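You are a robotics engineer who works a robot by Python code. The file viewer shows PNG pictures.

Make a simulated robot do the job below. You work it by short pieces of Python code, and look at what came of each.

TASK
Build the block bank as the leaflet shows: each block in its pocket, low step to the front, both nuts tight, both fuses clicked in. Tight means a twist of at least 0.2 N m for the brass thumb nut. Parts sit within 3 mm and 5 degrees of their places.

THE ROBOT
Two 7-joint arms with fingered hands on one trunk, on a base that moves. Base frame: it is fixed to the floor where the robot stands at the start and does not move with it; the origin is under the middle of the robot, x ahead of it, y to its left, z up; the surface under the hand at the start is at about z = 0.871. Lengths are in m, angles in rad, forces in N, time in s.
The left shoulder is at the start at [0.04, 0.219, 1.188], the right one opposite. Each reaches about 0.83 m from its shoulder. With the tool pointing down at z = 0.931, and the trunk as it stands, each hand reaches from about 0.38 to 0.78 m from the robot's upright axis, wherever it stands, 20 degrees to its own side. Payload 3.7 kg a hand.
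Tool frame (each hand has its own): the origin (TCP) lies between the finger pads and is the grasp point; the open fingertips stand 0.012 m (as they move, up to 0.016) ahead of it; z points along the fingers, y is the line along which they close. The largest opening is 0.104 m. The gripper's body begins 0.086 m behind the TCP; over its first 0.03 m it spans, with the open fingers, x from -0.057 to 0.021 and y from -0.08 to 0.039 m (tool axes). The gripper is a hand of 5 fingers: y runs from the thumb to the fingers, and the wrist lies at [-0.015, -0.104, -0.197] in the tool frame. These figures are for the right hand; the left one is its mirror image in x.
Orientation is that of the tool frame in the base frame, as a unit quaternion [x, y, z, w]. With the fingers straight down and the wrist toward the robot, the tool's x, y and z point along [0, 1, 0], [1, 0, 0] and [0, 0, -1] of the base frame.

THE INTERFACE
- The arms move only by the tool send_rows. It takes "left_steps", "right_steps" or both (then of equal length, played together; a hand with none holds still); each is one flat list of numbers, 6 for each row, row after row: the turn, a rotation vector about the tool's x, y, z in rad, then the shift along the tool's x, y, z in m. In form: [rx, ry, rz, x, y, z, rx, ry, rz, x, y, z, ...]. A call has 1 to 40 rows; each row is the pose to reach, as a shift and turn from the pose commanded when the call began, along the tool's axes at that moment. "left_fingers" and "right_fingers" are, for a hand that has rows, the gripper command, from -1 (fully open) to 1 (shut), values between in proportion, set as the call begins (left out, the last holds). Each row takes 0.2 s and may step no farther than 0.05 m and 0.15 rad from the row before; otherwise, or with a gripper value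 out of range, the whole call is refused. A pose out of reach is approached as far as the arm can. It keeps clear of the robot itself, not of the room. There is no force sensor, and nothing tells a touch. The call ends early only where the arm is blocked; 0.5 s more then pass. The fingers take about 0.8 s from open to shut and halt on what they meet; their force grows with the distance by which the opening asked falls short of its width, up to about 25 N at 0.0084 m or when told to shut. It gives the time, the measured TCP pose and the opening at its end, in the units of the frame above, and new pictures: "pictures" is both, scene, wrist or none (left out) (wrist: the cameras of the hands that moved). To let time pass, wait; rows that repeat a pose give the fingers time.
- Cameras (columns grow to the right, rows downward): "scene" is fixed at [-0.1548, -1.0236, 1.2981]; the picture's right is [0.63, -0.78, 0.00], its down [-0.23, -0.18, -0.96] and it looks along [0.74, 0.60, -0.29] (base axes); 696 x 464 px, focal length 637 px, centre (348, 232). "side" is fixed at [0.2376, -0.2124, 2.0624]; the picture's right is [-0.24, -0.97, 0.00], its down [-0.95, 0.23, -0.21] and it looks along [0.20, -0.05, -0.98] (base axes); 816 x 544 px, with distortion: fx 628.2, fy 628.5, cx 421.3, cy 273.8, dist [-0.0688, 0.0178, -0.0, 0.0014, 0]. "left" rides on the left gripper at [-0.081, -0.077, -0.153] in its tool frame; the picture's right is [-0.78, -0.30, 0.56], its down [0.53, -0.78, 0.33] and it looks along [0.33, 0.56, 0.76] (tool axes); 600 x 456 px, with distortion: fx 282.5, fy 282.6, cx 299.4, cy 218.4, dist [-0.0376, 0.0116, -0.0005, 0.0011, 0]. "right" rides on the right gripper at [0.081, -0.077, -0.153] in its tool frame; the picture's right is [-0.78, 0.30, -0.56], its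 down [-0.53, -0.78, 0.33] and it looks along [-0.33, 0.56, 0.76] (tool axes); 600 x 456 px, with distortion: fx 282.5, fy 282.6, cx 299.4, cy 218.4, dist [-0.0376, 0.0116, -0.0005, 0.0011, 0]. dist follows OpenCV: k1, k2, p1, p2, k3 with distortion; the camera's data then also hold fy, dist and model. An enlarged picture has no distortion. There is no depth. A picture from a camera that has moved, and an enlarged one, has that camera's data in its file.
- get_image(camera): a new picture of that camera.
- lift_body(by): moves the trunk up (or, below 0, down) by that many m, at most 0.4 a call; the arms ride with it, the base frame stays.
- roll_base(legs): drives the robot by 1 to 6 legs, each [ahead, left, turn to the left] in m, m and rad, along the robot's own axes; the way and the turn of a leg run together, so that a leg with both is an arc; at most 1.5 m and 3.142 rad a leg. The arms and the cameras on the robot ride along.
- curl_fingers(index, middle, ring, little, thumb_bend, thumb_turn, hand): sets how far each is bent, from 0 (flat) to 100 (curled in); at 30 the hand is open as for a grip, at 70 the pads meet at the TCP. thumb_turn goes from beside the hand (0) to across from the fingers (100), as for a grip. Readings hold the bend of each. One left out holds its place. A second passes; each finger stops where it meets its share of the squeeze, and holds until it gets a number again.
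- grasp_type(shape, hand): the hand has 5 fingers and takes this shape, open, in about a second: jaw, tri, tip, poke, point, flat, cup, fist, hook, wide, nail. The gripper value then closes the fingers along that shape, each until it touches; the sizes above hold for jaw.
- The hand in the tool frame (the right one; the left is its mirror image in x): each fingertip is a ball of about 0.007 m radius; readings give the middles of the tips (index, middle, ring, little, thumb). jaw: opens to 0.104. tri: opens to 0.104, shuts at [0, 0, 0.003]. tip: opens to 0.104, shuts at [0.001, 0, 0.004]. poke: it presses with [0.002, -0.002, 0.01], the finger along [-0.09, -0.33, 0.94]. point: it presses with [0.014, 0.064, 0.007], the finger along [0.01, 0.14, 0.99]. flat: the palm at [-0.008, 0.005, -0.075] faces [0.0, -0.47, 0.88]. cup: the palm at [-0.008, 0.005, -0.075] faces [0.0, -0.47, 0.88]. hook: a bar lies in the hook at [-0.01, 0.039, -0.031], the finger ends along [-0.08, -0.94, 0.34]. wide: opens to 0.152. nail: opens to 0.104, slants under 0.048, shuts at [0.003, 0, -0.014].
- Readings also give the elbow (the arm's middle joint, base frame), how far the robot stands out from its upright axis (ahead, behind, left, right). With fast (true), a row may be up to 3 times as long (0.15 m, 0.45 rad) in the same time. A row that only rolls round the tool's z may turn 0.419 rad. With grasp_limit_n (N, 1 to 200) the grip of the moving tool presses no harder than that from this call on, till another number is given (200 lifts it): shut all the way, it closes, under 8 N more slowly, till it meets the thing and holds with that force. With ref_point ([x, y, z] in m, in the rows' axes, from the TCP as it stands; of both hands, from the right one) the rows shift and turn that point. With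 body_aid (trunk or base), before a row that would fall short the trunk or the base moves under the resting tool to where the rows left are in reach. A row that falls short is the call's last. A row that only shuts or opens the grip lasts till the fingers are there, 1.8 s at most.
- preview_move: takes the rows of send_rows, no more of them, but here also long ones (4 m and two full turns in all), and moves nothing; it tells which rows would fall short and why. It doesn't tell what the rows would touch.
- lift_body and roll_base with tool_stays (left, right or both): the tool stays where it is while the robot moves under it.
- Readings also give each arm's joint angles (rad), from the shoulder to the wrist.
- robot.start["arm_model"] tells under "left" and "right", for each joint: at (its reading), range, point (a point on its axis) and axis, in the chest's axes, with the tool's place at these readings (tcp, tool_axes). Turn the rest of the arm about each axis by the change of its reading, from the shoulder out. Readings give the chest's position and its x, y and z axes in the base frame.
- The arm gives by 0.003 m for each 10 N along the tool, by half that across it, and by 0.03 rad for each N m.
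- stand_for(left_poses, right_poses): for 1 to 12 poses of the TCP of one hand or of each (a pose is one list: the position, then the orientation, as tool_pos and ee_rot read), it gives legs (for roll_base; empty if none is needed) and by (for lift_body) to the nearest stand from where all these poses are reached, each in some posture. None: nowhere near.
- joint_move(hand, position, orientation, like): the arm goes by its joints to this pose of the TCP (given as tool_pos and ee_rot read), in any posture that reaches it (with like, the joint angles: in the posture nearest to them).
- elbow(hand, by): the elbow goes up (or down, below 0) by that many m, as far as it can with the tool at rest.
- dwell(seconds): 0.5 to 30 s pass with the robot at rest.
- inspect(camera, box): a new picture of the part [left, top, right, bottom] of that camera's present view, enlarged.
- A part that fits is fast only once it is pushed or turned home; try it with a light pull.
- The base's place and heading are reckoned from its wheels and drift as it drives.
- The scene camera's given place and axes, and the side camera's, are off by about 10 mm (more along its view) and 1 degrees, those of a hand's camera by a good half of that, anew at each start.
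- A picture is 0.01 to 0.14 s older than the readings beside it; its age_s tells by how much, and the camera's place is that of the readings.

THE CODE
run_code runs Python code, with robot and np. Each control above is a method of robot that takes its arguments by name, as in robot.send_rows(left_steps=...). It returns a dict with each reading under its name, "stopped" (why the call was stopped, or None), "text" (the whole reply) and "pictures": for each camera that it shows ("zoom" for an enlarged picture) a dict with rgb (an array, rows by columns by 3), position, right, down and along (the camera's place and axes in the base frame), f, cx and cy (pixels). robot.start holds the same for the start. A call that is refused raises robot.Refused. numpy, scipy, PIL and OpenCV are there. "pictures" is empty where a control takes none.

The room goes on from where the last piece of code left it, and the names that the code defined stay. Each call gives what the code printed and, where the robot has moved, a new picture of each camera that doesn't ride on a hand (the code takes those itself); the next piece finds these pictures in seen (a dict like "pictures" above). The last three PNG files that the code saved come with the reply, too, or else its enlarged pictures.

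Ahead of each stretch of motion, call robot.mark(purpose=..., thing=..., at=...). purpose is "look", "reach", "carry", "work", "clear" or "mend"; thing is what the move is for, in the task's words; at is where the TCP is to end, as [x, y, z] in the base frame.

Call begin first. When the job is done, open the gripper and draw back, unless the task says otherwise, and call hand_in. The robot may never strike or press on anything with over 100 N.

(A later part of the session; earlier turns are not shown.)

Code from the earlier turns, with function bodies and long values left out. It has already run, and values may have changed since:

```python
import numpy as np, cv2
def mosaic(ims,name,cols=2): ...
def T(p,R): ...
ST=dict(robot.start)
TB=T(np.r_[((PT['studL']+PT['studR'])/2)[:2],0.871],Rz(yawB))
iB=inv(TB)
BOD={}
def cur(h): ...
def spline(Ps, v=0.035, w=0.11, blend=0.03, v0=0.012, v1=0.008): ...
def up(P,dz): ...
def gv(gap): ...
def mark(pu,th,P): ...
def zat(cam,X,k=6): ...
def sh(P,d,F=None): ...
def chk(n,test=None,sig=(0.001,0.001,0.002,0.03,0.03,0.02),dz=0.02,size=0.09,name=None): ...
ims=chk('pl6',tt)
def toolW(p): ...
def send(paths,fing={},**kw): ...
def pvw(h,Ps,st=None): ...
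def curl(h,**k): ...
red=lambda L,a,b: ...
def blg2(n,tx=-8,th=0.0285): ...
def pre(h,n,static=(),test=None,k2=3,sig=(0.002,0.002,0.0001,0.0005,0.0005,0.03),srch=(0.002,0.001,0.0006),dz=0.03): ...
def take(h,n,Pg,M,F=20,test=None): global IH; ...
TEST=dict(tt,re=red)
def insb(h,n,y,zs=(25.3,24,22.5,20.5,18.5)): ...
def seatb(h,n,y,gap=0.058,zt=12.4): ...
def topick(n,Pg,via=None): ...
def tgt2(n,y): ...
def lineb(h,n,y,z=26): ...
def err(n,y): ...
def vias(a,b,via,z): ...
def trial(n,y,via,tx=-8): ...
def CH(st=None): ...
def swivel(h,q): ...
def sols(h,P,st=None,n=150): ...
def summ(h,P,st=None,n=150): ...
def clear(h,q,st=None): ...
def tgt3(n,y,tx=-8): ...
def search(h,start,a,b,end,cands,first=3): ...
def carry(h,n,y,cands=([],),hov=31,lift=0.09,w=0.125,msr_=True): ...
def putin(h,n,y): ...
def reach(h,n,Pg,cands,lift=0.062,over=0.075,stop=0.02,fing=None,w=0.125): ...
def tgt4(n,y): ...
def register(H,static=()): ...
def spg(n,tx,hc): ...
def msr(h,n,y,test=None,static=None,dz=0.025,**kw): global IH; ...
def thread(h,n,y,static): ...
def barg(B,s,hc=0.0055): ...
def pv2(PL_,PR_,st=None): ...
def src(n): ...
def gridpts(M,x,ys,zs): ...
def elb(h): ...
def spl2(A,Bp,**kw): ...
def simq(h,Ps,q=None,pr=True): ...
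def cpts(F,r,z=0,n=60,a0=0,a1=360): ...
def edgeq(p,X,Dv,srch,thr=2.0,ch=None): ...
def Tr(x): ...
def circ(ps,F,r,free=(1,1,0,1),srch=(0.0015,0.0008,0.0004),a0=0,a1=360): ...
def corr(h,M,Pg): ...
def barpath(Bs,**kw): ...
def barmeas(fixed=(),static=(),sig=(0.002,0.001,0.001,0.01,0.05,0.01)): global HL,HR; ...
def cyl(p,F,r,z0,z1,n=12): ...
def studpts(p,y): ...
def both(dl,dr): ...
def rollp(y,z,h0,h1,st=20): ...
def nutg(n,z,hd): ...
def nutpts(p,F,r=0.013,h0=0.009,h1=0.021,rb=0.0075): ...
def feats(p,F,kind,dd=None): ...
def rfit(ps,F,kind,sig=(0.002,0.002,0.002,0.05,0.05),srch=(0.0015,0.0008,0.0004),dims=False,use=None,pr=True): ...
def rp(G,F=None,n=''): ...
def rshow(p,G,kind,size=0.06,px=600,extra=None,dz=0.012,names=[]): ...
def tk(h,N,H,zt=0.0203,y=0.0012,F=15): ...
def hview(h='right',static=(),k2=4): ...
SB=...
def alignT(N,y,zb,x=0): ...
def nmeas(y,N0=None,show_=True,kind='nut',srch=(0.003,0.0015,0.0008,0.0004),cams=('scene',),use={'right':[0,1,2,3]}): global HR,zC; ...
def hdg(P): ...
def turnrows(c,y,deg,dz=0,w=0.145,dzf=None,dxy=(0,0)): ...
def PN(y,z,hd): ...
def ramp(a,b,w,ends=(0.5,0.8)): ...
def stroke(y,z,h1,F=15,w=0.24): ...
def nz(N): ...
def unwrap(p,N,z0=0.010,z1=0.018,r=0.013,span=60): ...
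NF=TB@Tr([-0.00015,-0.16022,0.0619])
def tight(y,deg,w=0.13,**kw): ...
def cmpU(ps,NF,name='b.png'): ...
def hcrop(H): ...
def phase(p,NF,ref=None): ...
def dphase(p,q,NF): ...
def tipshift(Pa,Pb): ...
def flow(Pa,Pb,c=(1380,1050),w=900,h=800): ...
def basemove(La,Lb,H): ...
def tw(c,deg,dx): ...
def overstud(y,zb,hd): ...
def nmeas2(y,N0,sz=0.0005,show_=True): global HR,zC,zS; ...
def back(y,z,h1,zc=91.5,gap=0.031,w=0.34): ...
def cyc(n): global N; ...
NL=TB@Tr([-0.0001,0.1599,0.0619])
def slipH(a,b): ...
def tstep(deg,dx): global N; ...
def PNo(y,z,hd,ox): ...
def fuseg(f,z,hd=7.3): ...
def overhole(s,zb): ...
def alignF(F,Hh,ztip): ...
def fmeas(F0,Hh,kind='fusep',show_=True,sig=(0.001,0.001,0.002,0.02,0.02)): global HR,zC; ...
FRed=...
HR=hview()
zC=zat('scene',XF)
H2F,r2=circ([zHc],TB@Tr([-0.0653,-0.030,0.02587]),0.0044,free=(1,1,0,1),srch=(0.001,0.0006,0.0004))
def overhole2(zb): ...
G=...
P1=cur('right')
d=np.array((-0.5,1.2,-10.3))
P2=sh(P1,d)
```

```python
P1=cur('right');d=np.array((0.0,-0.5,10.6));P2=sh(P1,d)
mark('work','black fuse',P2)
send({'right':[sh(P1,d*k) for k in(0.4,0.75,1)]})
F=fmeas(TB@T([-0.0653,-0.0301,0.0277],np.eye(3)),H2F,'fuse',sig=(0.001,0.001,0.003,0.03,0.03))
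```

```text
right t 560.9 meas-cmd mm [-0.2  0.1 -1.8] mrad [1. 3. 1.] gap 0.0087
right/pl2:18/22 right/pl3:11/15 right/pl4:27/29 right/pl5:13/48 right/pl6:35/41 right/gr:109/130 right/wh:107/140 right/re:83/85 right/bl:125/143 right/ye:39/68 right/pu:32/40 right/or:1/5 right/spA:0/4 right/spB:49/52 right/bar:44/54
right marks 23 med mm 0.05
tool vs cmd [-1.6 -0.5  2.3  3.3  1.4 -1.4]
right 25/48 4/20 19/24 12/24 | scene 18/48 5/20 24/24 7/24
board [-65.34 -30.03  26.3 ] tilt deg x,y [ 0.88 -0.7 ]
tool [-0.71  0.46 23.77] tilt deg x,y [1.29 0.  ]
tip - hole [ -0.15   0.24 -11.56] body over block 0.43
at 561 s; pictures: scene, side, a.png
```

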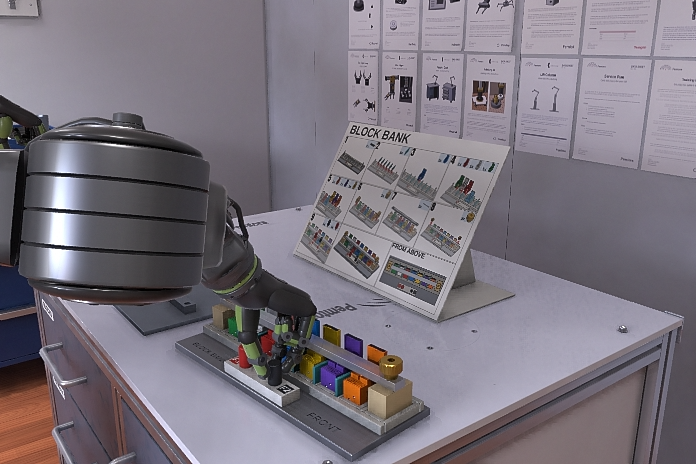

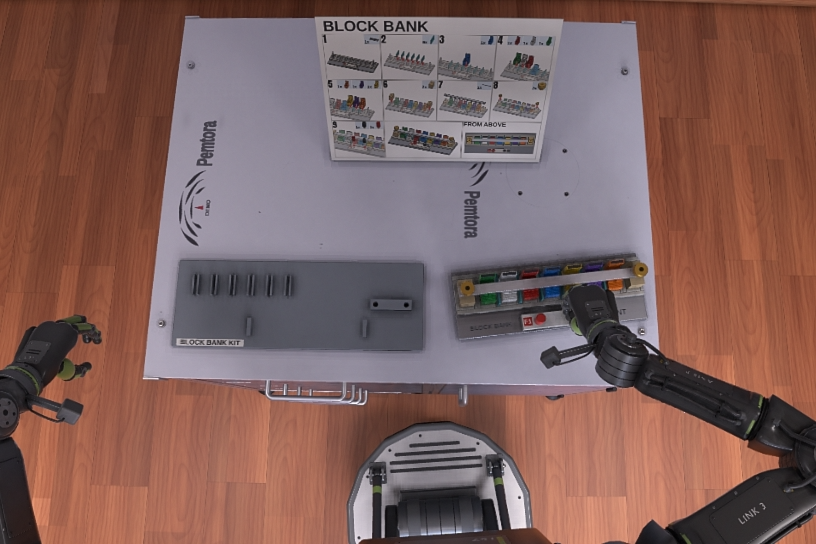

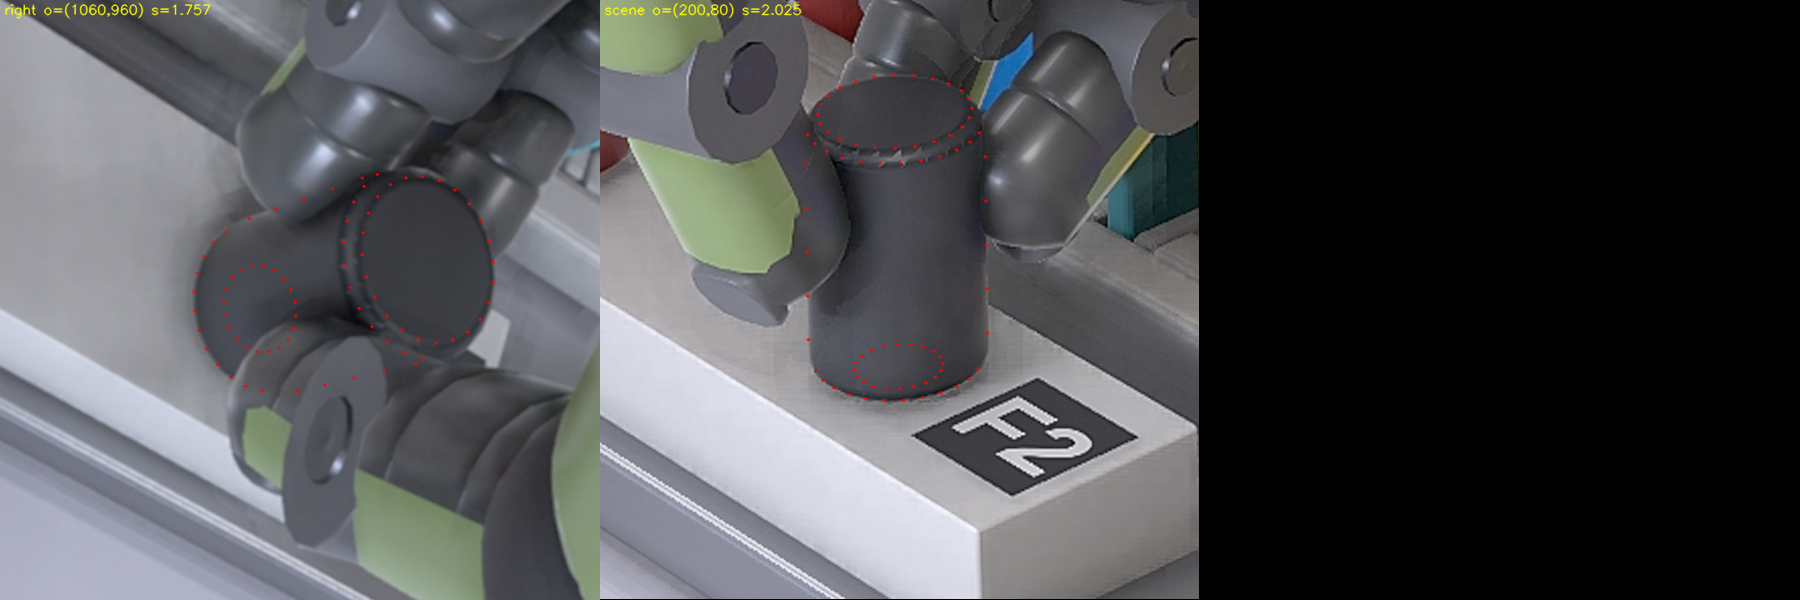

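```python
P1=cur('right');Pa=sh(P1,(0,0,45));Pb=sh(P1,(-85,-45,135))
mark('clear','black fuse',Pb)
path=[sh(P1,(0,0,-1.5)),sh(P1,(0,0,-1.5))]+spline([sh(P1,(0,0,-1.5)),Pa,Pb],v=0.025)
print(len(path),[np.round((iB@Q)[:3,3]*1000).tolist() for Q in path])
print(pvw('right',path))
```

```text
11 [[-65.0, -27.0, 51.0], [-65.0, -27.0, 51.0], [-65.0, -27.0, 66.0], [-65.0, -28.0, 87.0], [-75.0, -33.0, 108.0], [-90.0, -41.0, 124.0], [-105.0, -49.0, 140.0], [-120.0, -57.0, 156.0], [-133.0, -64.0, 170.0], [-143.0, -69.0, 180.0], [-150.0, -72.0, 187.0]]
every row is in reach
True
at 561 s; pictures: scene, side
```

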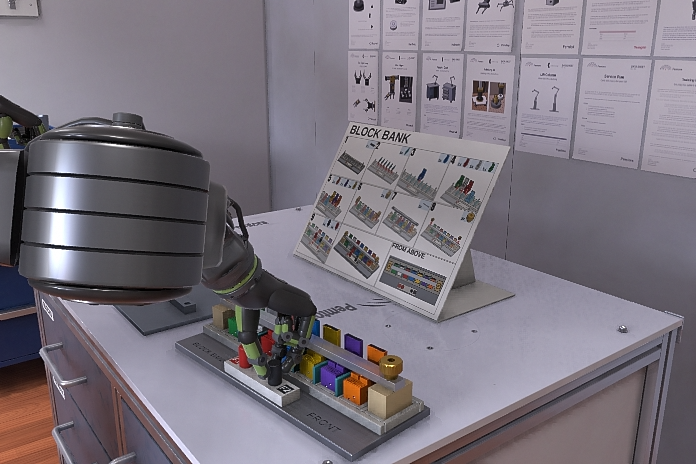

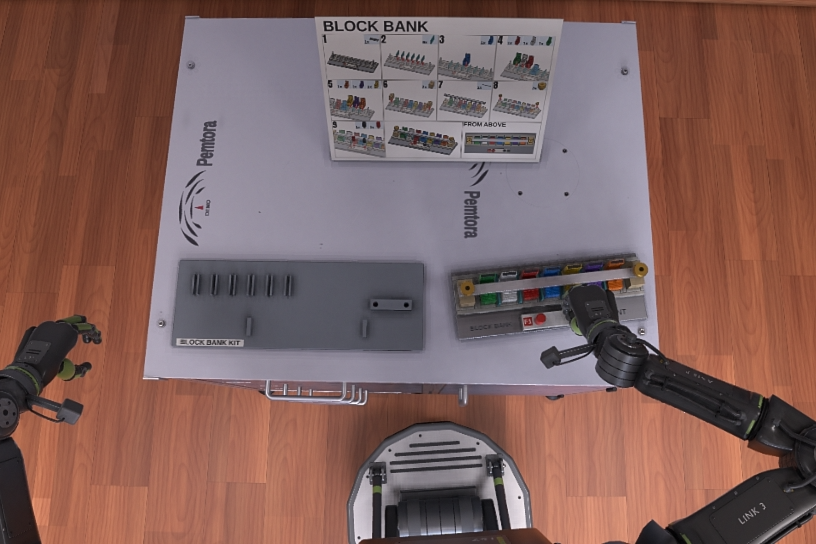

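```python
Pq=sh(P1,(0,0,-2.5))
send({'right':[Pq]},{'right':gv(0.032)})
assert ST['right_finger_gap']>0.024
send({'right':spline([Pq,Pa,Pb],v=0.03)},{'right':gv(0.045)})
HR=hview(static=SB)
ims=[]
for nm,Fx in(('red',FRed),('black',F)):
    vs=[zat('scene',Fx[:3,3]+[0,0,0.01]),zat('side',Fx[:3,3]+[0,0,0.02]),HR]
    G=rfit(vs,Fx,'fuse',sig=(0.001,0.001,0.002,0.03,0.03),srch=(0.001,0.0005));rp(G,TB,nm)
    ims+=[rshow(p,G,'fuse',0.06,dz=0.012,px=500) for p in vs]
mosaic(ims,'a.png',3)
```

```text
right t 561.6 meas-cmd mm [0.  0.2 1.1] mrad [3. 1. 1.] gap 0.0186
Traceback (most recent call last):
  File "code201", line 3, in <module>
    assert ST['right_finger_gap']>0.024
           ^^^^^^^^^^^^^^^^^^^^^^^^^^^^
AssertionError
at 562 s; pictures: scene, side
```

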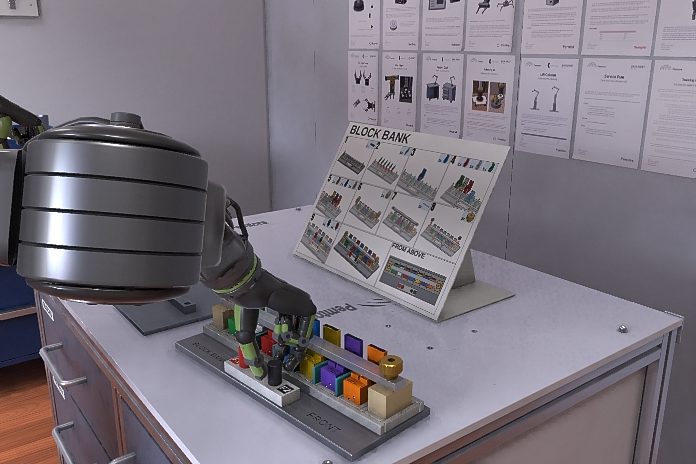

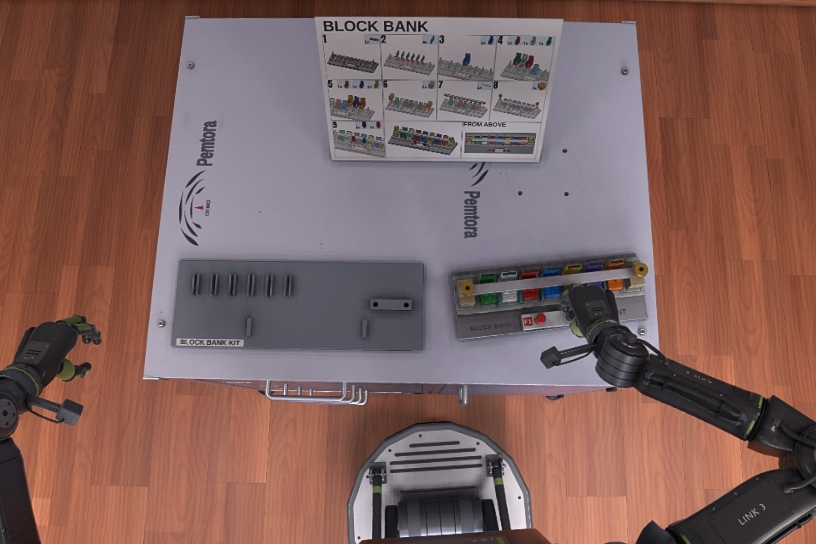

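```python
pth=spline([Pq,Pa,Pb],v=0.03)
k=next(i for i,Q in enumerate(pth) if (iB@Q)[2,3]>0.095)
send({'right':pth[:k+1]})
send({'right':pth[k+1:]},{'right':-1})
HR=hview(static=SB)
ims=[]
for nm,Fx in(('red',FRed),('black',F)):
    vs=[zat('scene',Fx[:3,3]+[0,0,0.01]),zat('side',Fx[:3,3]+[0,0,0.02]),HR]
    G=rfit(vs,Fx,'fuse',sig=(0.001,0.001,0.002,0.03,0.03),srch=(0.001,0.0005));rp(G,TB,nm)
    ims+=[rshow(p,G,'fuse',0.06,dz=0.012,px=500) for p in vs]
mosaic(ims,'a.png',3)
```

```text
right t 562.9 meas-cmd mm [-0.7 -0.2 -1.6] mrad [3. 1. 1.] gap 0.0336
right t 564.4 meas-cmd mm [-1.5 -2.3 -0.8] mrad [ 1. -0.  3.] gap 0.1024
right/pl1:23/25 right/pl2:30/32 right/pl3:23/25 right/pl4:27/44 right/pl5:11/24 right/pl6:30/36 right/gr:108/145 right/wh:102/144 right/re:60/75 right/bl:96/129 right/ye:96/147 right/pu:112/147 right/or:88/119 right/spA:42/68 right/spB:51/65 right/bar:61/101
right marks 35 med mm 0.03
tool vs cmd [-3.2 -2.  -0.3  0.5  1.9 -1.6]
scene 37/48 11/20 24/24 17/24 | side 15/48 13/20 0/24 19/24 | right 10/48 14/20 20/24 5/24
red [-65.23  29.96  26.47] tilt deg x,y [0.27 0.36]
scene 24/48 17/20 23/24 19/24 | side 19/48 11/20 15/24 22/24 | right 9/48 12/20 19/24 6/24
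black [-65.36 -30.05  26.3 ] tilt deg x,y [ 0.13 -0.05]
at 564 s; pictures: scene, side, a.png
```

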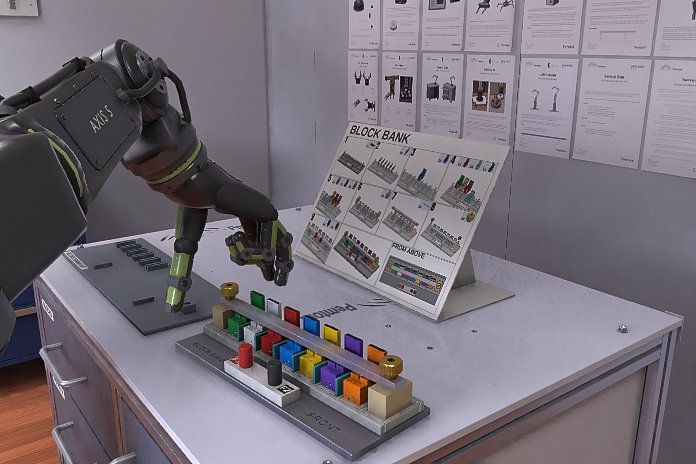

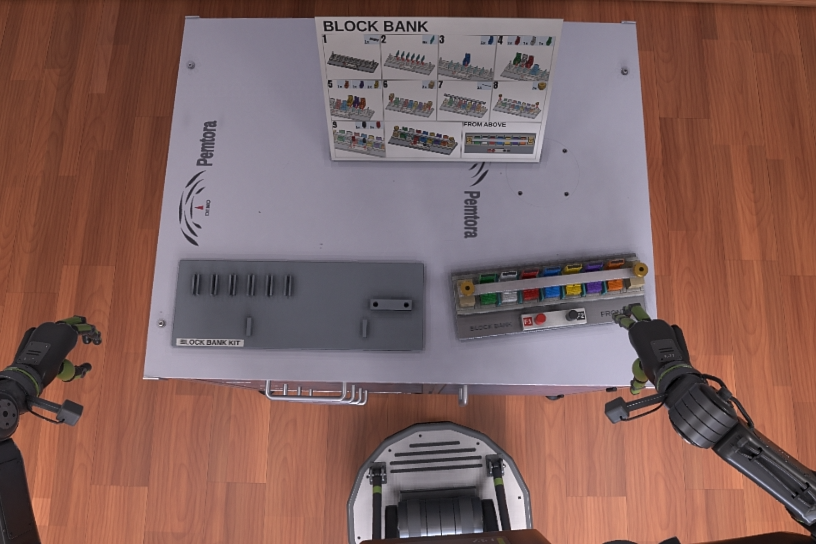

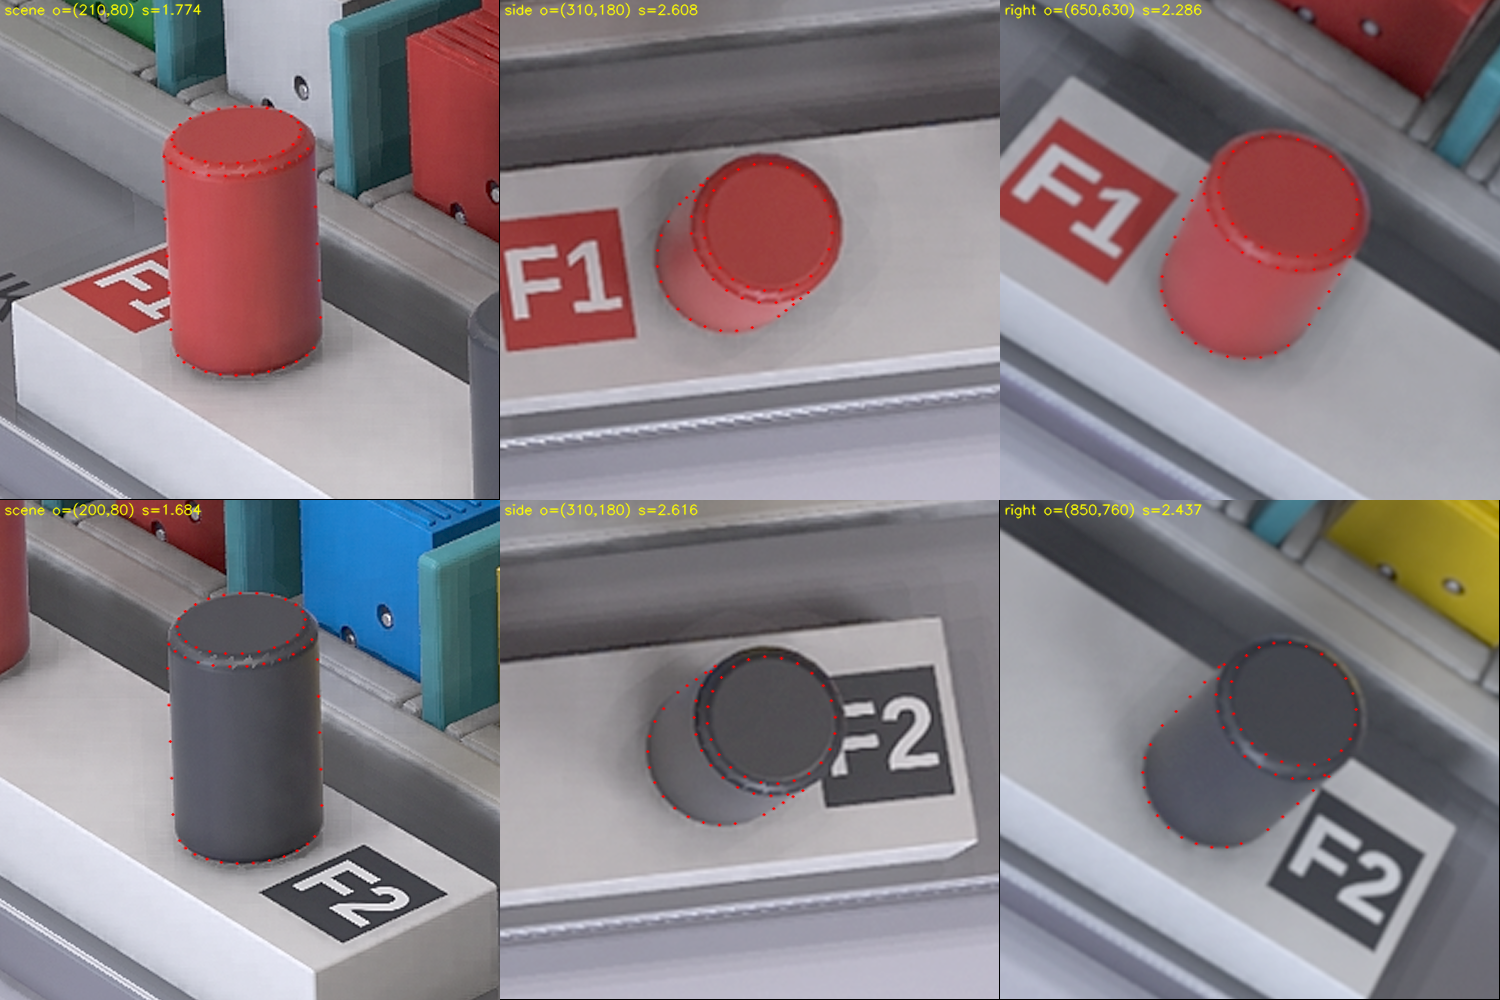

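```python
src('edgeq')
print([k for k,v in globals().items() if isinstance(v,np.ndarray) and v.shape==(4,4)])
VS={}
for nm,Fx in(('red',FRed),('black',F)):
    VS[nm]=[zat('scene',Fx[:3,3]+[0,0,0.012]),zat('side',Fx[:3,3]+[0,0,0.02]),HR]
for ch in('all','lum','G','B'):
    for nm,Fx in(('red',FRed),('black',F)):
        vs=[]
        for p in VS[nm]:
            q={k:v for k,v in p.items()}
            a=p['rgb'].astype(np.float32)
            if ch=='lum': a=np.repeat((a@[0.299,0.587,0.114])[...,None],3,2)
            if ch=='G': a=np.repeat(a[...,1:2],3,2)
            if ch=='B': a=np.repeat(a[...,2:3],3,2)
            q['rgb']=a.astype(np.uint8)
            for kk in list(q):
                if kk not in('rgb',) and isinstance(q[kk],np.ndarray) and q[kk].ndim>=2 and q[kk].shape[0]>100: del q[kk]
            vs.append(q)
        G=rfit(vs,Fx,'fuse',sig=(0.001,0.001,0.002,0.03,0.03),srch=(0.001,0.0005),pr=False);rp(G,TB,ch+' '+nm)
```

```text
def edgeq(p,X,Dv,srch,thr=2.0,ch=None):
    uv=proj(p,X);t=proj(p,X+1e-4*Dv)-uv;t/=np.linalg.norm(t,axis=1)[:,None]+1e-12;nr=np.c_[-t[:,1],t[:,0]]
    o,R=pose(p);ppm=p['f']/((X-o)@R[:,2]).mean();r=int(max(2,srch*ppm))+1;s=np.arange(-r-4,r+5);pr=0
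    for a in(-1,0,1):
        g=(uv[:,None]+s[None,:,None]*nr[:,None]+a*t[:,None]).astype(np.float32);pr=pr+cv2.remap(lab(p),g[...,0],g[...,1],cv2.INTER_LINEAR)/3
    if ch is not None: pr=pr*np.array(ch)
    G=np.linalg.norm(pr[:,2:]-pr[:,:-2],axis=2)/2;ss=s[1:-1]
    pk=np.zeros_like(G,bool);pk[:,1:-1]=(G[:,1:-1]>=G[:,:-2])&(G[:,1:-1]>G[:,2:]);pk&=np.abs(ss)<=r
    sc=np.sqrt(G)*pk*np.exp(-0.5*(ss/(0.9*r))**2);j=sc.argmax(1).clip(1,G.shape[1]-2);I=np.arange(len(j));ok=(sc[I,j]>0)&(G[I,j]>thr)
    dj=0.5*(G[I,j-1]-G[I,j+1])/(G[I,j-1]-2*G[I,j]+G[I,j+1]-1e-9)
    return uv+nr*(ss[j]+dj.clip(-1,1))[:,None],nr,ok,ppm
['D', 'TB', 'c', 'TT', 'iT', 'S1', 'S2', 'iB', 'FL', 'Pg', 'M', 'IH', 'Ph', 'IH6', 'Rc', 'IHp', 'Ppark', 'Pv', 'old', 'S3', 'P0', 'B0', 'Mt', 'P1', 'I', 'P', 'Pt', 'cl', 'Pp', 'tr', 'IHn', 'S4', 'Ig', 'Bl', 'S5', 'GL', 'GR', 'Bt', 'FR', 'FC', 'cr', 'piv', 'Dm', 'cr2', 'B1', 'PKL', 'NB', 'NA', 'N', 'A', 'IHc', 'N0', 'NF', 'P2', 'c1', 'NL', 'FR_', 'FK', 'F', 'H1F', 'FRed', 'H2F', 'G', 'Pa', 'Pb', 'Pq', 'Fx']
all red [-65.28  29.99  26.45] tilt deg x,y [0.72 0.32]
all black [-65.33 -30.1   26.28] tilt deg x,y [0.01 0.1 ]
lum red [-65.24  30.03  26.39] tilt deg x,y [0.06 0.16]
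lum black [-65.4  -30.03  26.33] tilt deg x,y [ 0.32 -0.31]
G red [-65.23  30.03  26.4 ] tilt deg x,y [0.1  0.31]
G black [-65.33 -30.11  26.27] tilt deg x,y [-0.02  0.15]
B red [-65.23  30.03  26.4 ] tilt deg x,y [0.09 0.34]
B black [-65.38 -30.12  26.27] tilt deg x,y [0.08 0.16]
at 564 s; pictures: 5073_zoom.png, 5074_zoom.png, 5075_zoom.png
```

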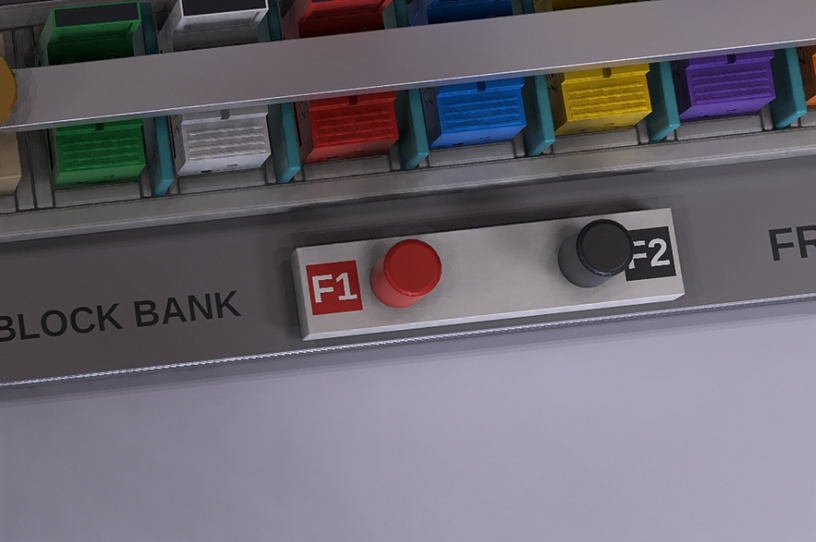

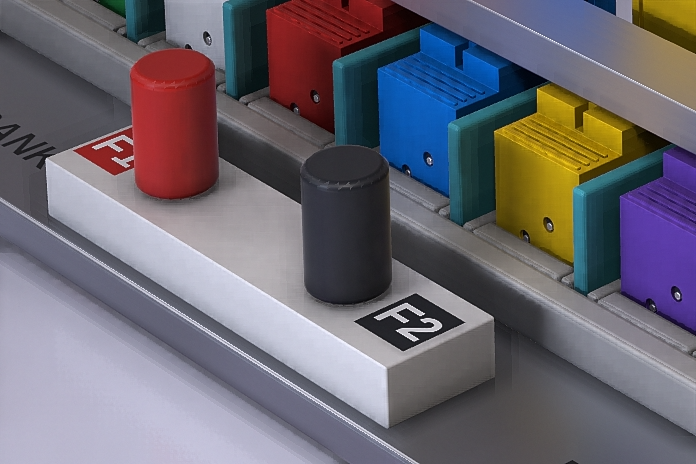

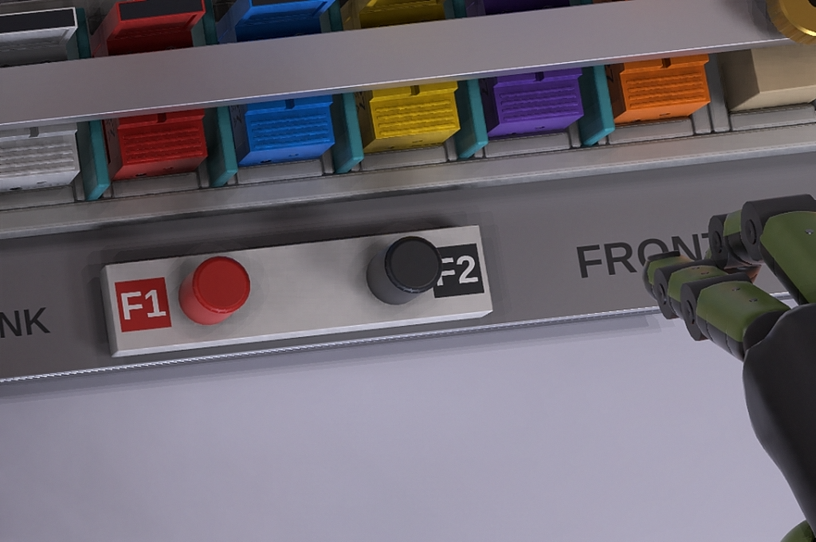

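```python
print(list(BOD))
for n in BOD:
    if n in('gr','wh','re','bl','ye','pu','or','spA','spB','bar') or n.startswith('pl'):
        try: chk(n,test=TEST)
        except Exception as e: print(n,e)
for nm,Nx in(('right nut',NF),('left nut',NL)):
    vs=[zat('scene',Nx[:3,3]+[0,0,0.008]),zat('side',Nx[:3,3]+[0,0,0.008])]
    rp(Nx,TB,nm+' before');G=rfit(vs,Nx,'nut',sig=(0.001,0.001,0.001,0.02,0.02),srch=(0.001,0.0005));rp(G,TB,nm)
Z=lambda c,b:robot.inspect(camera=c,box=b)['pictures']['zoom']['rgb']
mosaic([Z('scene',[170,270,440,450]),Z('side',[440,225,665,375]),Z('side',[455,115,545,175]),Z('side',[380,112,470,172])],'a.png',2)
```

```text
['pl6', 'pl5', 'pl4', 'pl3', 'pl2', 'pl1', 'ye', 'gr', 'pu', 'wh', 're', 'bl', 'or', 'spA', 'spB', 'bar']
scene/pl6:41/44 side/pl6:31/40
pl6 [  0.09 100.4   12.43] [ 0.56  0.04 -0.49]
scene/pl5:39/41 side/pl5:27/31
pl5 [-0.4  60.49 12.48] [ 0.74  0.14 -0.1 ]
scene/pl4:26/41 side/pl4:25/27
pl4 [-0.28 19.86 12.38] [0.26 0.04 0.09]
scene/pl3:29/45 side/pl3:23/26
pl3 [ -0.41 -20.34  12.39] [ 0.16 -0.03 -0.07]
scene/pl2:30/47 side/pl2:40/44
pl2 [  0.13 -59.95  12.34] [0.13 0.1  0.02]
scene/pl1:38/45 side/pl1:25/28
pl1 [  -0.01 -100.56   12.37] [-0.21 -0.04 -0.08]
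scene/ye:99/118 side/ye:120/171
ye [ -0.28 -40.18  12.1 ] [ 0.05 -0.01  0.44]
scene/gr:112/133 side/gr:118/172
gr [  0.41 119.77  12.16] [ 0.02  0.02 -0.57]
scene/pu:108/114 side/pu:142/167
pu [ -0.12 -79.9   12.15] [ 0.01  0.2  -0.07]
scene/wh:109/132 side/wh:120/164
wh [-0.38 80.46 12.08] [ 0.24  0.1  -0.39]
scene/re:84/96 side/re:62/93
re [-0.31 40.11 12.14] [0.03 0.09 0.68]
scene/bl:109/127 side/bl:129/173
bl [-0.39 -0.49 12.15] [ 0.15  0.1  -0.02]
scene/or:99/110 side/or:125/170
or [  -0.24 -120.33   12.2 ] [0.01 0.04 0.19]
scene/spA:95/95 side/spA:75/89
spA [  -0.19 -160.07   12.21] [0.18 0.3  1.05]
scene/spB:68/68 side/spB:76/88
spB [ -0.44 159.86  12.28] [0.11 0.36 0.27]
scene/bar:53/54 side/bar:61/63
bar [-0.27 -0.1  52.22] [-0.03  0.26  0.02]
right nut before [  -0.15 -160.22   61.9 ] tilt deg x,y [0. 0.]
scene 36/36 44/48 19/20 20/24 13/20 19/24 | side 36/36 15/48 5/20 19/24 0/20 2/24
right nut [  -0.35 -160.36   61.93] tilt deg x,y [0.33 0.16]
left nut before [ -0.1 159.9  61.9] tilt deg x,y [0. 0.]
scene 36/36 45/48 20/20 15/24 17/20 20/24 | side 36/36 15/48 19/20 14/24 0/20 7/24
left nut [ -0.06 160.04  61.91] tilt deg x,y [0.28 0.09]
at 564 s; pictures: a.png
```

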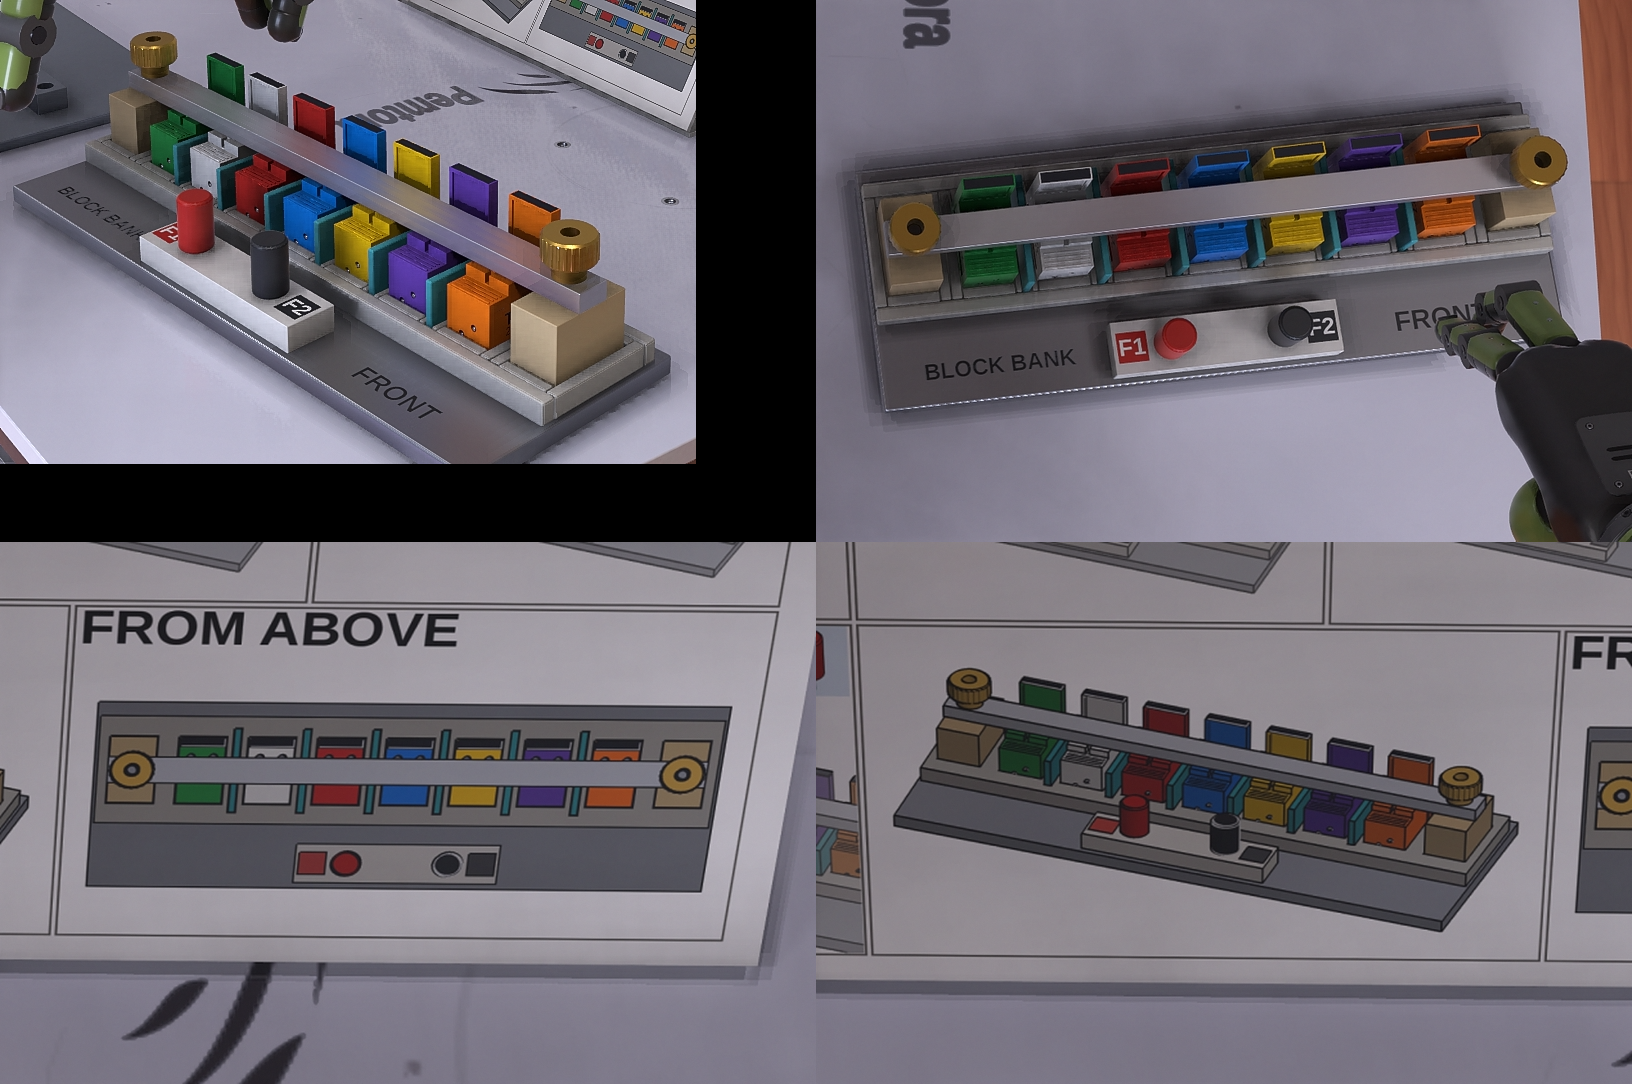

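Request:
hand_in()

```text
Handed in.
```

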